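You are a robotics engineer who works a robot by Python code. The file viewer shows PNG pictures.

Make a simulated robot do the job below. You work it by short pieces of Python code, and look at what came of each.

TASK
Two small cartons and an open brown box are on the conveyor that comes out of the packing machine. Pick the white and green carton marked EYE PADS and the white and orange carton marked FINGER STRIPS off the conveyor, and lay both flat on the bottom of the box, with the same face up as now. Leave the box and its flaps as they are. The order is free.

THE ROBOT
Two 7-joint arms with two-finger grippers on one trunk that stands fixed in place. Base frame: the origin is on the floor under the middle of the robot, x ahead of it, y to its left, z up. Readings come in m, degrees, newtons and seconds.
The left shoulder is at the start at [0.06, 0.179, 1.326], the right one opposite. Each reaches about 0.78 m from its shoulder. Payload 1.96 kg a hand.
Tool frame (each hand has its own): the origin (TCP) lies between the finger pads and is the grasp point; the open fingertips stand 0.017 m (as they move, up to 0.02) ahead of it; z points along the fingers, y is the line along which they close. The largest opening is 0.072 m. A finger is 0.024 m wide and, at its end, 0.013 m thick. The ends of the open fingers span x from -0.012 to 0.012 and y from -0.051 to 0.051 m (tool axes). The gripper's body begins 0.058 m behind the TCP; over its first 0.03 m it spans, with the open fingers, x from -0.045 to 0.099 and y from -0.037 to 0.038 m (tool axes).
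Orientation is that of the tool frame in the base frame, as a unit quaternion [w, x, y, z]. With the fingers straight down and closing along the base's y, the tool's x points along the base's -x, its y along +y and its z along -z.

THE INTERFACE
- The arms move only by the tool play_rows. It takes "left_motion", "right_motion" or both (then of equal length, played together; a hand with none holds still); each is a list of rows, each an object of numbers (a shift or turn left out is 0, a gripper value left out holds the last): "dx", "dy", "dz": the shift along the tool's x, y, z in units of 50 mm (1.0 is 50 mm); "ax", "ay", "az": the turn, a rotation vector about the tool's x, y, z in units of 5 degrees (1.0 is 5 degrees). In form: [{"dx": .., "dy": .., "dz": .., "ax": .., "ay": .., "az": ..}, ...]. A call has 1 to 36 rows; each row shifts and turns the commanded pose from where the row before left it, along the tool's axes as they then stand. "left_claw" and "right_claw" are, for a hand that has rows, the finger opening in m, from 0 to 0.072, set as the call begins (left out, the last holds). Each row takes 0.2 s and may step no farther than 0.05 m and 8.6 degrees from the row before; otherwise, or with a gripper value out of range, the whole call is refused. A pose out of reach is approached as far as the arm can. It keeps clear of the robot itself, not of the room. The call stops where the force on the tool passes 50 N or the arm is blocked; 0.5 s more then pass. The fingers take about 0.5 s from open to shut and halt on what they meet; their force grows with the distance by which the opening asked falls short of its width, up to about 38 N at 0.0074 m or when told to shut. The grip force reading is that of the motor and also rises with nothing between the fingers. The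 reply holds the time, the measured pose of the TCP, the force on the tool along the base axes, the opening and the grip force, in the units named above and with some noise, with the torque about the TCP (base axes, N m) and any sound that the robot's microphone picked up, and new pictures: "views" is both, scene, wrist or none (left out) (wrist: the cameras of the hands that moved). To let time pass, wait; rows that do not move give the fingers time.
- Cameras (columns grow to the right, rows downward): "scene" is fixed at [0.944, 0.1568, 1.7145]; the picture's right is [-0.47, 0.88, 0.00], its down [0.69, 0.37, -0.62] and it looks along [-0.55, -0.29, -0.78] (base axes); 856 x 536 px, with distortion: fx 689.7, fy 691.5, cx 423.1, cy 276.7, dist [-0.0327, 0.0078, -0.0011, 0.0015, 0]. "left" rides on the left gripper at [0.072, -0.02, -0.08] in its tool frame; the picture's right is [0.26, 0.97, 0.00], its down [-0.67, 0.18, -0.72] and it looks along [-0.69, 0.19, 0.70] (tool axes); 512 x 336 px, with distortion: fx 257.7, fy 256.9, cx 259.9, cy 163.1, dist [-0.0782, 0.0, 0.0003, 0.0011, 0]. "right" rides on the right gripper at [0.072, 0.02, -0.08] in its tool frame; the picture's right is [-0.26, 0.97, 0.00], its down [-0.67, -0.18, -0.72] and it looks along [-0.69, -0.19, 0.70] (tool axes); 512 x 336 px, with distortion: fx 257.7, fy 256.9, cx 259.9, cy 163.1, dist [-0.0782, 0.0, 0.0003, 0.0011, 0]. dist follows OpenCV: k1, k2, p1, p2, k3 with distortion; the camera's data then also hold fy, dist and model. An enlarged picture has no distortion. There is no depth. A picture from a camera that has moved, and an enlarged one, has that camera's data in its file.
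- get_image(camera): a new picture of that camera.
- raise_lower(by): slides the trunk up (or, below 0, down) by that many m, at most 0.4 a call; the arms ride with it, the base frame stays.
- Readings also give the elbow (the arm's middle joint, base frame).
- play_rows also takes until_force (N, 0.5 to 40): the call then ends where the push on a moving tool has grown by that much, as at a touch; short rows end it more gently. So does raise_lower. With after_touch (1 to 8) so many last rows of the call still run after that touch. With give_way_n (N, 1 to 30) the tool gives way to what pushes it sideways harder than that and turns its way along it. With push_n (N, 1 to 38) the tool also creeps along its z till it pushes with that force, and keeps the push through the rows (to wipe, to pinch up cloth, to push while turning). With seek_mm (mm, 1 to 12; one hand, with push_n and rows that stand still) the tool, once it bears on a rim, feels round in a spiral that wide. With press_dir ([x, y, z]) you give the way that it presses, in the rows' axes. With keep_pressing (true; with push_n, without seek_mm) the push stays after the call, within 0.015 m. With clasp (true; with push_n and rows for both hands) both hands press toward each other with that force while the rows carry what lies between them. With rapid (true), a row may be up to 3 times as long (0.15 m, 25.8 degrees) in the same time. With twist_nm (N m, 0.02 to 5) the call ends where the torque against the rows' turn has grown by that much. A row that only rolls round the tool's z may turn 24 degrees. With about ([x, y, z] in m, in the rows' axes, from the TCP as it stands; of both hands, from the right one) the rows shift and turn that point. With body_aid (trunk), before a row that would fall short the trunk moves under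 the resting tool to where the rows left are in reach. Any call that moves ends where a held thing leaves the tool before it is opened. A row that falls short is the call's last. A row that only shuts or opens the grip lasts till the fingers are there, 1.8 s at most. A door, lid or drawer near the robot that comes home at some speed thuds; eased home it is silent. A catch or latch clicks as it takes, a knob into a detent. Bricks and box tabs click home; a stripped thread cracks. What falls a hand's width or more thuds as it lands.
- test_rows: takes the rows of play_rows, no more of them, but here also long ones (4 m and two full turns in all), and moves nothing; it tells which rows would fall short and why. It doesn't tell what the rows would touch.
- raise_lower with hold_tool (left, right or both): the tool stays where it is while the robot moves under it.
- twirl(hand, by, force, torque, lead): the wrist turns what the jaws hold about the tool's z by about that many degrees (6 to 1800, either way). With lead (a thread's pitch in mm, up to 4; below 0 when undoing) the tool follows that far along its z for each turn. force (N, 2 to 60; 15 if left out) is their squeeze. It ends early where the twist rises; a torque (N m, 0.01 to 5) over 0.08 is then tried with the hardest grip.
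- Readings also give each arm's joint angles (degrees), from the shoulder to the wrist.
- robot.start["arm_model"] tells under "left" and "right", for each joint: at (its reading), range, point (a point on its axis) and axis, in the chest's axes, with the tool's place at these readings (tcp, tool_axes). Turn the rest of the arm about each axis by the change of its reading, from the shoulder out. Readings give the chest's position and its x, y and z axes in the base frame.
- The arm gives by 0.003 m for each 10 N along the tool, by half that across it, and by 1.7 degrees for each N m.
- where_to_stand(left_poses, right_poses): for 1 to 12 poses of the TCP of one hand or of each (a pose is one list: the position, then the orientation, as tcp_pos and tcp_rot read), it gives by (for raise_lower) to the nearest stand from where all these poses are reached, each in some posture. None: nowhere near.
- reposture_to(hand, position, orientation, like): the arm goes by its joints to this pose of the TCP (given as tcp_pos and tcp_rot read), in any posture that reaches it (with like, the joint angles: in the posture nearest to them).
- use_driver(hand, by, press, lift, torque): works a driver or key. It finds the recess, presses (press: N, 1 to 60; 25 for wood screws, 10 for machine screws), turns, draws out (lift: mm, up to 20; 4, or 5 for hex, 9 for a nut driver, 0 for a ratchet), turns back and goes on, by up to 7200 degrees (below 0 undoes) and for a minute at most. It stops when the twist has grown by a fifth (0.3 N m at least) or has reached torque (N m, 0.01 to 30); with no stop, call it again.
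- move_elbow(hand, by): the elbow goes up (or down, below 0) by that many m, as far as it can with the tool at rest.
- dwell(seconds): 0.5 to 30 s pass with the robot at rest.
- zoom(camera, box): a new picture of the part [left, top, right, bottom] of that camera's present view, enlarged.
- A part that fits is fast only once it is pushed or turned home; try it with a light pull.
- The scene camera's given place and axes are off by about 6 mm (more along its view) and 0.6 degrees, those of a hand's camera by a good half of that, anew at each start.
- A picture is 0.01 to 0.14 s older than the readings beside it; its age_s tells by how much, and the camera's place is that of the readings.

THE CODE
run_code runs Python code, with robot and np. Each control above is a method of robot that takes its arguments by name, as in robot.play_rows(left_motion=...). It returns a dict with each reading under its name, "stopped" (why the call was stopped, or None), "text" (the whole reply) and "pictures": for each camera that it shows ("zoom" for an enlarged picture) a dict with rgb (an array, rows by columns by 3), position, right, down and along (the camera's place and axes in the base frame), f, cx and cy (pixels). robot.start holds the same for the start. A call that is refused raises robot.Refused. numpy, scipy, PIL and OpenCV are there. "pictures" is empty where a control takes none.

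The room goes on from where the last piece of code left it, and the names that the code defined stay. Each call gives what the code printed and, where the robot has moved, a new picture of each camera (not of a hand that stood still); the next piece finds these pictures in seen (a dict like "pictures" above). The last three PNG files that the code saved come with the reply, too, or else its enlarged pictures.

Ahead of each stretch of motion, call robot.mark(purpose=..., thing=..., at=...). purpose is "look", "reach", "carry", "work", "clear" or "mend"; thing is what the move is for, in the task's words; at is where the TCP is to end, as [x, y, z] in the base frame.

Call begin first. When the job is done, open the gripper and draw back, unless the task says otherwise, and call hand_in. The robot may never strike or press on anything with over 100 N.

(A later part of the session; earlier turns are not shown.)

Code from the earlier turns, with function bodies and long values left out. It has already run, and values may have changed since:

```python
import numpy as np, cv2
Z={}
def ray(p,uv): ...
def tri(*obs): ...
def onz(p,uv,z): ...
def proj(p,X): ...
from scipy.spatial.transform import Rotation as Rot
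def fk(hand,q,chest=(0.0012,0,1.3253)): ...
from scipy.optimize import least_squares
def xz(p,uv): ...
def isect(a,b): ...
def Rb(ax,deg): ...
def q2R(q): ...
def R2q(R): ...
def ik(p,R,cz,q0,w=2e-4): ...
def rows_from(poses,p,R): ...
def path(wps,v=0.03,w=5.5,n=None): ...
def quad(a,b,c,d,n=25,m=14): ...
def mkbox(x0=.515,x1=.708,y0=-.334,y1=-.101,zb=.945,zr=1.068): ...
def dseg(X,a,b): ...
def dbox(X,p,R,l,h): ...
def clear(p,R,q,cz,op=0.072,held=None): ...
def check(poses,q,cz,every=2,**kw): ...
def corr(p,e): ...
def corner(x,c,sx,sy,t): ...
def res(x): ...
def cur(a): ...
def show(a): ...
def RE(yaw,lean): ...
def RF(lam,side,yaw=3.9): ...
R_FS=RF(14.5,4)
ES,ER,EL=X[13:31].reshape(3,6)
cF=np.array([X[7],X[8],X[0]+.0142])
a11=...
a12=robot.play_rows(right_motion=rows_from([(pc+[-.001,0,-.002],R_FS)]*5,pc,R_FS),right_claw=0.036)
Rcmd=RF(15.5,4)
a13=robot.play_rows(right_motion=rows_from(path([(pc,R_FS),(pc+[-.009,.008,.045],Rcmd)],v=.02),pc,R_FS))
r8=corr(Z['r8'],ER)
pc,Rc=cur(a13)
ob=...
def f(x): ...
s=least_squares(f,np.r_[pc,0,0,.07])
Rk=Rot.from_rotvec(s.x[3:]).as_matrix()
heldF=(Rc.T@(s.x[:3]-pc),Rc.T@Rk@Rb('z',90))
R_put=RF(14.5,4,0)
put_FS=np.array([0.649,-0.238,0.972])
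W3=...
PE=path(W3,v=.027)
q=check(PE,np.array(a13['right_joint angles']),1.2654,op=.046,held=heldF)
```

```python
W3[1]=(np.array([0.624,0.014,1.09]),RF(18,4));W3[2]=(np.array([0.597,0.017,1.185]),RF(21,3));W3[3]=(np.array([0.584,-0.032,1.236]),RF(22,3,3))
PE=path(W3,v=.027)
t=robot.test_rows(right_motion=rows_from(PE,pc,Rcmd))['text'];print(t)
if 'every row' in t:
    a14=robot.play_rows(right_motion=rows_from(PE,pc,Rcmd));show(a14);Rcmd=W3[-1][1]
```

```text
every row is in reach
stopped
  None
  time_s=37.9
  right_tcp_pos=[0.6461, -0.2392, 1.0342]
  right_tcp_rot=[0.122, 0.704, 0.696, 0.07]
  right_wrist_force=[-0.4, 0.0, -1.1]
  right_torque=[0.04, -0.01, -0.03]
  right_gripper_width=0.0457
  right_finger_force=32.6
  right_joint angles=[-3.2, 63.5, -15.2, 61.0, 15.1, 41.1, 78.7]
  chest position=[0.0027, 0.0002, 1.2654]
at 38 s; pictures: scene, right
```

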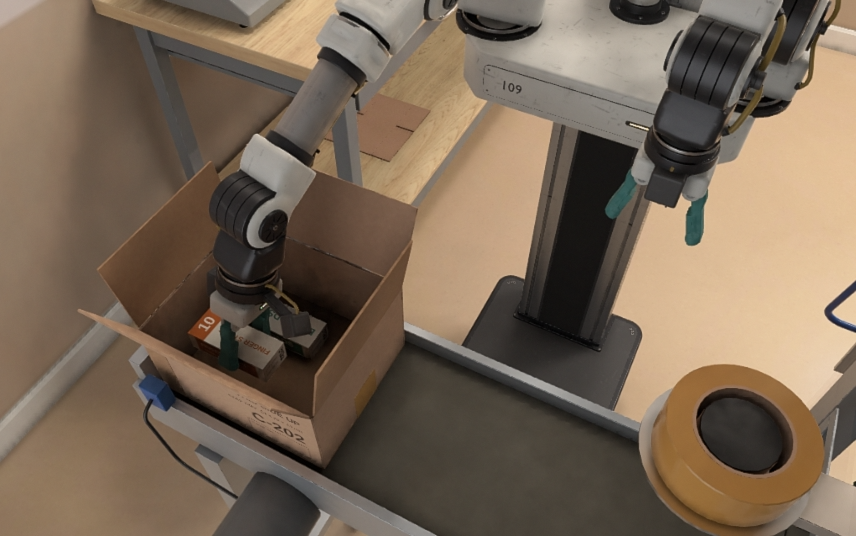

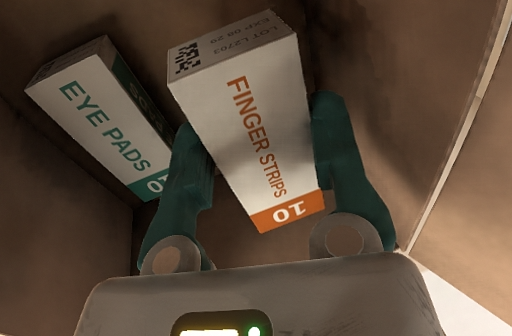

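```python
re=corr(seen['right'],ER);print(onz(re,(96,54),.9713),onz(re,(25,89),.9713),onz(re,(404,253),1.066),onz(re,(490,50),1.066))
pc,_=cur(a14)
a15=robot.play_rows(right_motion=rows_from(path([(pc,Rcmd),(put_FS+[0,0,.010],R_put)],v=.02),pc,Rcmd));show(a15)
if not a15['stopped'] and np.linalg.norm(a15['right_wrist_force'])<3:
    pc,_=cur(a15)
    a16=robot.play_rows(right_motion=rows_from([(pc-[0,0,.002*i],R_put) for i in range(1,9)],pc,R_put),until_force=2.5);show(a16)
```

```text
[ 0.5889 -0.1969  0.9713] [ 0.5464 -0.1963  0.9713] [ 0.7096 -0.3509  1.066 ] [ 0.7099 -0.2049  1.066 ]
stopped
  None
  time_s=39.6
  right_tcp_pos=[0.6484, -0.237, 0.9816]
  right_tcp_rot=[0.115, 0.704, 0.698, 0.064]
  right_wrist_force=[0.2, -0.3, -1.3]
  right_torque=[-0.02, -0.02, -0.02]
  right_gripper_width=0.0457
  right_finger_force=32.5
  right_joint angles=[-2.4, 72.2, -14.7, 54.4, 15.5, 39.9, 79.6]
  chest position=[0.0028, 0.0002, 1.2654]
stopped
  stopped in row 7 (right hand): the force on the tool changed by as much as was asked; the commanded pose now lies on the row's line, as far along as the tool got
  time_s=41.5
  right_tcp_pos=[0.6495, -0.2376, 0.9729]
  right_tcp_rot=[0.115, 0.704, 0.698, 0.064]
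  right_wrist_force=[0.0, 0.3, 1.9]
  right_torque=[0.03, 0.03, 0.02]
  right_gripper_width=0.0457
  right_finger_force=32.3
  right_joint angles=[-2.2, 73.7, -14.6, 53.3, 15.6, 39.4, 79.6]
  chest position=[0.0026, 0.0001, 1.2654]
at 41 s; pictures: scene, right
```

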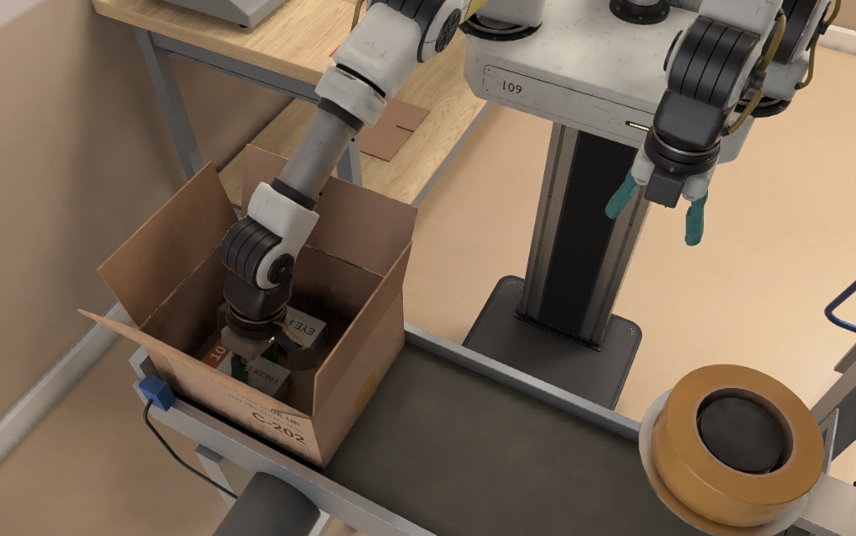

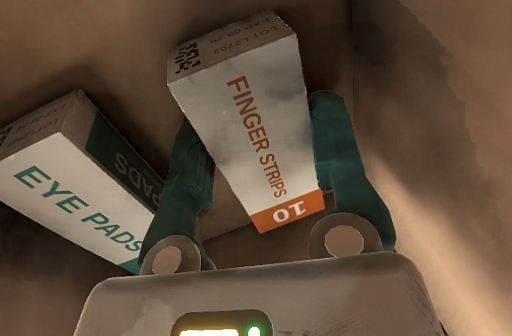

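```python
pc,_=cur(a16);p1=pc+[0,0,.0015]
end=np.array([0.555,-0.232,1.265])
PF=path([(p1,R_put),(p1+[-.006,.001,.045],R_put),(np.array([0.622,-0.237,1.12]),RF(17,4,0)),(end,RF(20,4,0))],v=.028)
check(PF,np.array(a16['right_joint angles']),1.2654,op=.057)
t=robot.test_rows(right_motion=rows_from(PF,p1,R_put))['text'];print(t)
if 'every row' in t:
    robot.mark(purpose='clear',thing='white and orange carton marked FINGER STRIPS',at=list(map(float,end)))
    a17=robot.play_rows(right_motion=rows_from([(pc,R_put),(p1,R_put)],pc,R_put),right_claw=0.057);show(a17)
    if a17['right_gripper_width']>.054 and not a17['stopped']:
        a18=robot.play_rows(right_motion=rows_from(PF,p1,R_put));show(a18)
        Z['s9']=robot.zoom(camera='scene',box=[60,120,460,490])['pictures']['zoom']
        Z['s10']=robot.zoom(camera='scene',box=[185,280,355,410])['pictures']['zoom']
```

```text
0 [ 0.6489 -0.2374  0.9799] [ 5 73  0 52 -4 40 89] err0.0000 foreaxis:79(fnear) wristaxis:83(far) body:28(py) fing:8(far)
2 [ 0.6442 -0.2366  1.0147] [ 5 66  0 58 -4 41 89] err0.0000 foreaxis:104(fnear) wristaxis:97(far) body:29(py) fing:13(far)
4 [ 0.6353 -0.2368  1.065 ] [ 5 57  0 65 -4 42 88] err0.0000 foreaxis:137(fnear) wristaxis:124(fmy) body:37(fpy) fing:21(far)
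6 [ 0.6235 -0.237   1.1145] [ 5 48  0 72 -4 43 88] err0.0000 foreaxis:168(fnear) wristaxis:136(fnear) body:46(fpy) fing:47(ffar)
8 [ 0.6076 -0.2365  1.1622] [ 5 39  0 78 -3 45 87] err0.0000 foreaxis:200(fnear) wristaxis:147(fnear) body:61(fpy) fing:78(fnear)
10 [ 0.5869 -0.235   1.2088] [ 5 31  0 83 -3 47 87] err0.0000 foreaxis:235(fnear) wristaxis:168(fnear) body:95(fpy) fing:81(fnear)
12 [ 0.5644 -0.2329  1.2498] [ 5 23  0 87 -3 50 87] err0.0000 foreaxis:270(fnear) wristaxis:196(fnear) body:131(fpy) fing:82(fnear)
14 [ 0.555 -0.232  1.265] [ 5 20  0 88 -3 51 87] err0.0000 foreaxis:284(fnear) wristaxis:207(fnear) body:145(fpy) fing:88(fnear)
every row is in reach
stopped
  None
  time_s=43.2
  right_tcp_pos=[0.6497, -0.2382, 0.9735]
  right_tcp_rot=[0.115, 0.704, 0.698, 0.064]
  right_wrist_force=[-0.6, 0.3, 0.3]
  right_torque=[-0.01, 0.0, -0.03]
  right_gripper_width=0.0573
  right_finger_force=0.1
  right_joint angles=[-2.2, 73.5, -14.6, 53.3, 15.6, 39.7, 79.6]
  chest position=[0.0027, 0.0001, 1.2654]
stopped
  None
  time_s=46.7
  right_tcp_pos=[0.554, -0.2317, 1.2649]
  right_tcp_rot=[0.148, 0.699, 0.693, 0.097]
  right_wrist_force=[-0.3, 0.9, -0.9]
  right_torque=[-0.02, 0.01, 0.01]
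  right_gripper_width=0.0573
  right_finger_force=0.0
  right_joint angles=[-12.0, 20.5, -21.5, 89.2, 7.2, 51.2, 80.0]
  chest position=[0.0018, -0.0009, 1.2652]
at 47 s; pictures: scene, right, 074_zoom.png, 075_zoom.png
```

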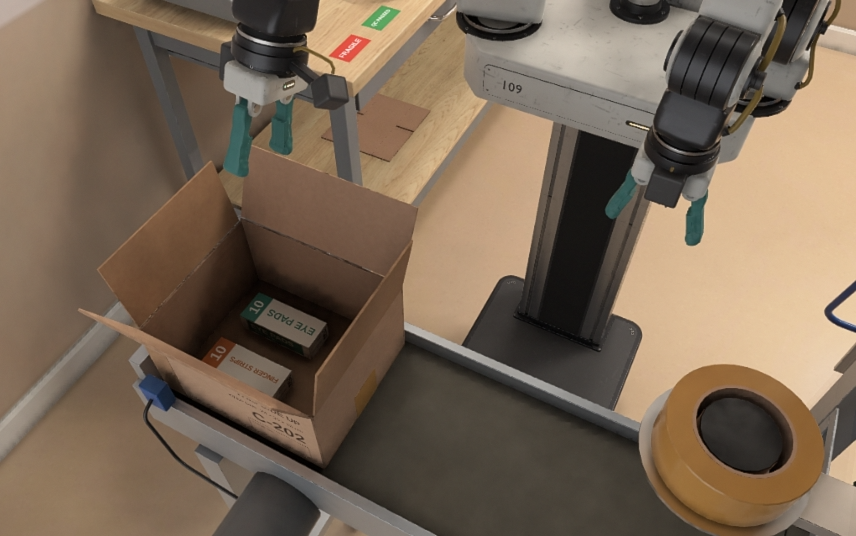

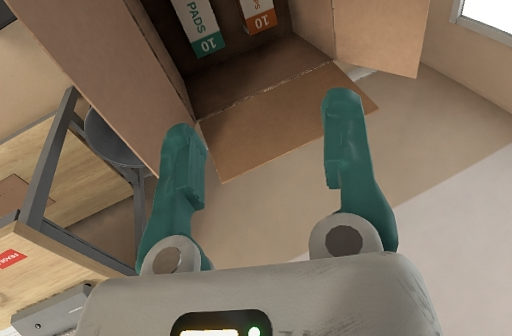

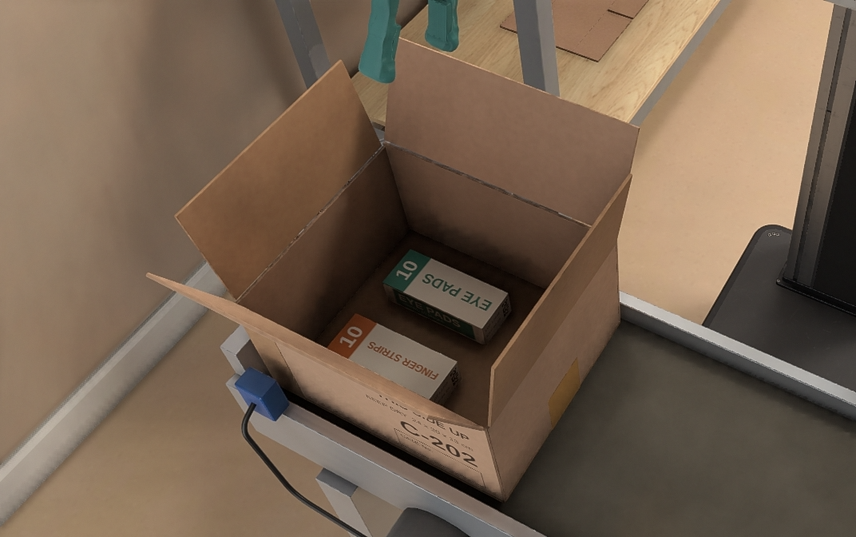

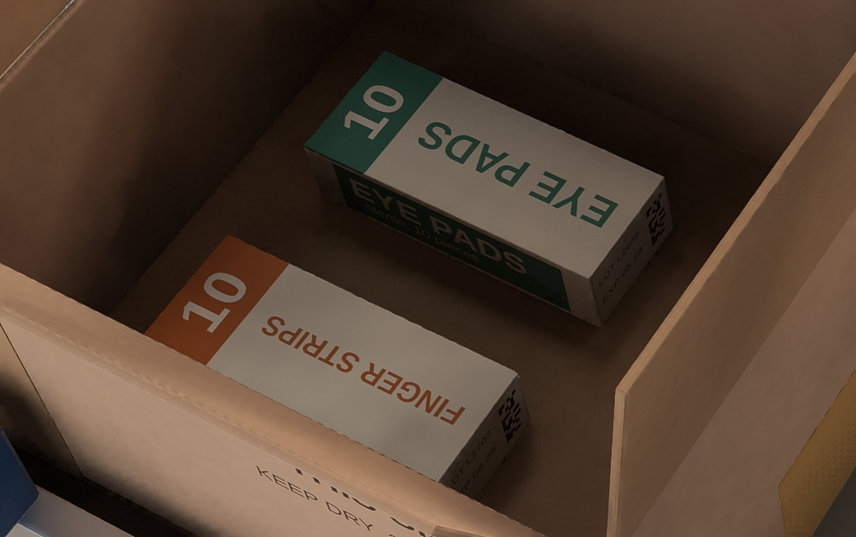

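Request:
hand_in()

```text
Handed in.
```

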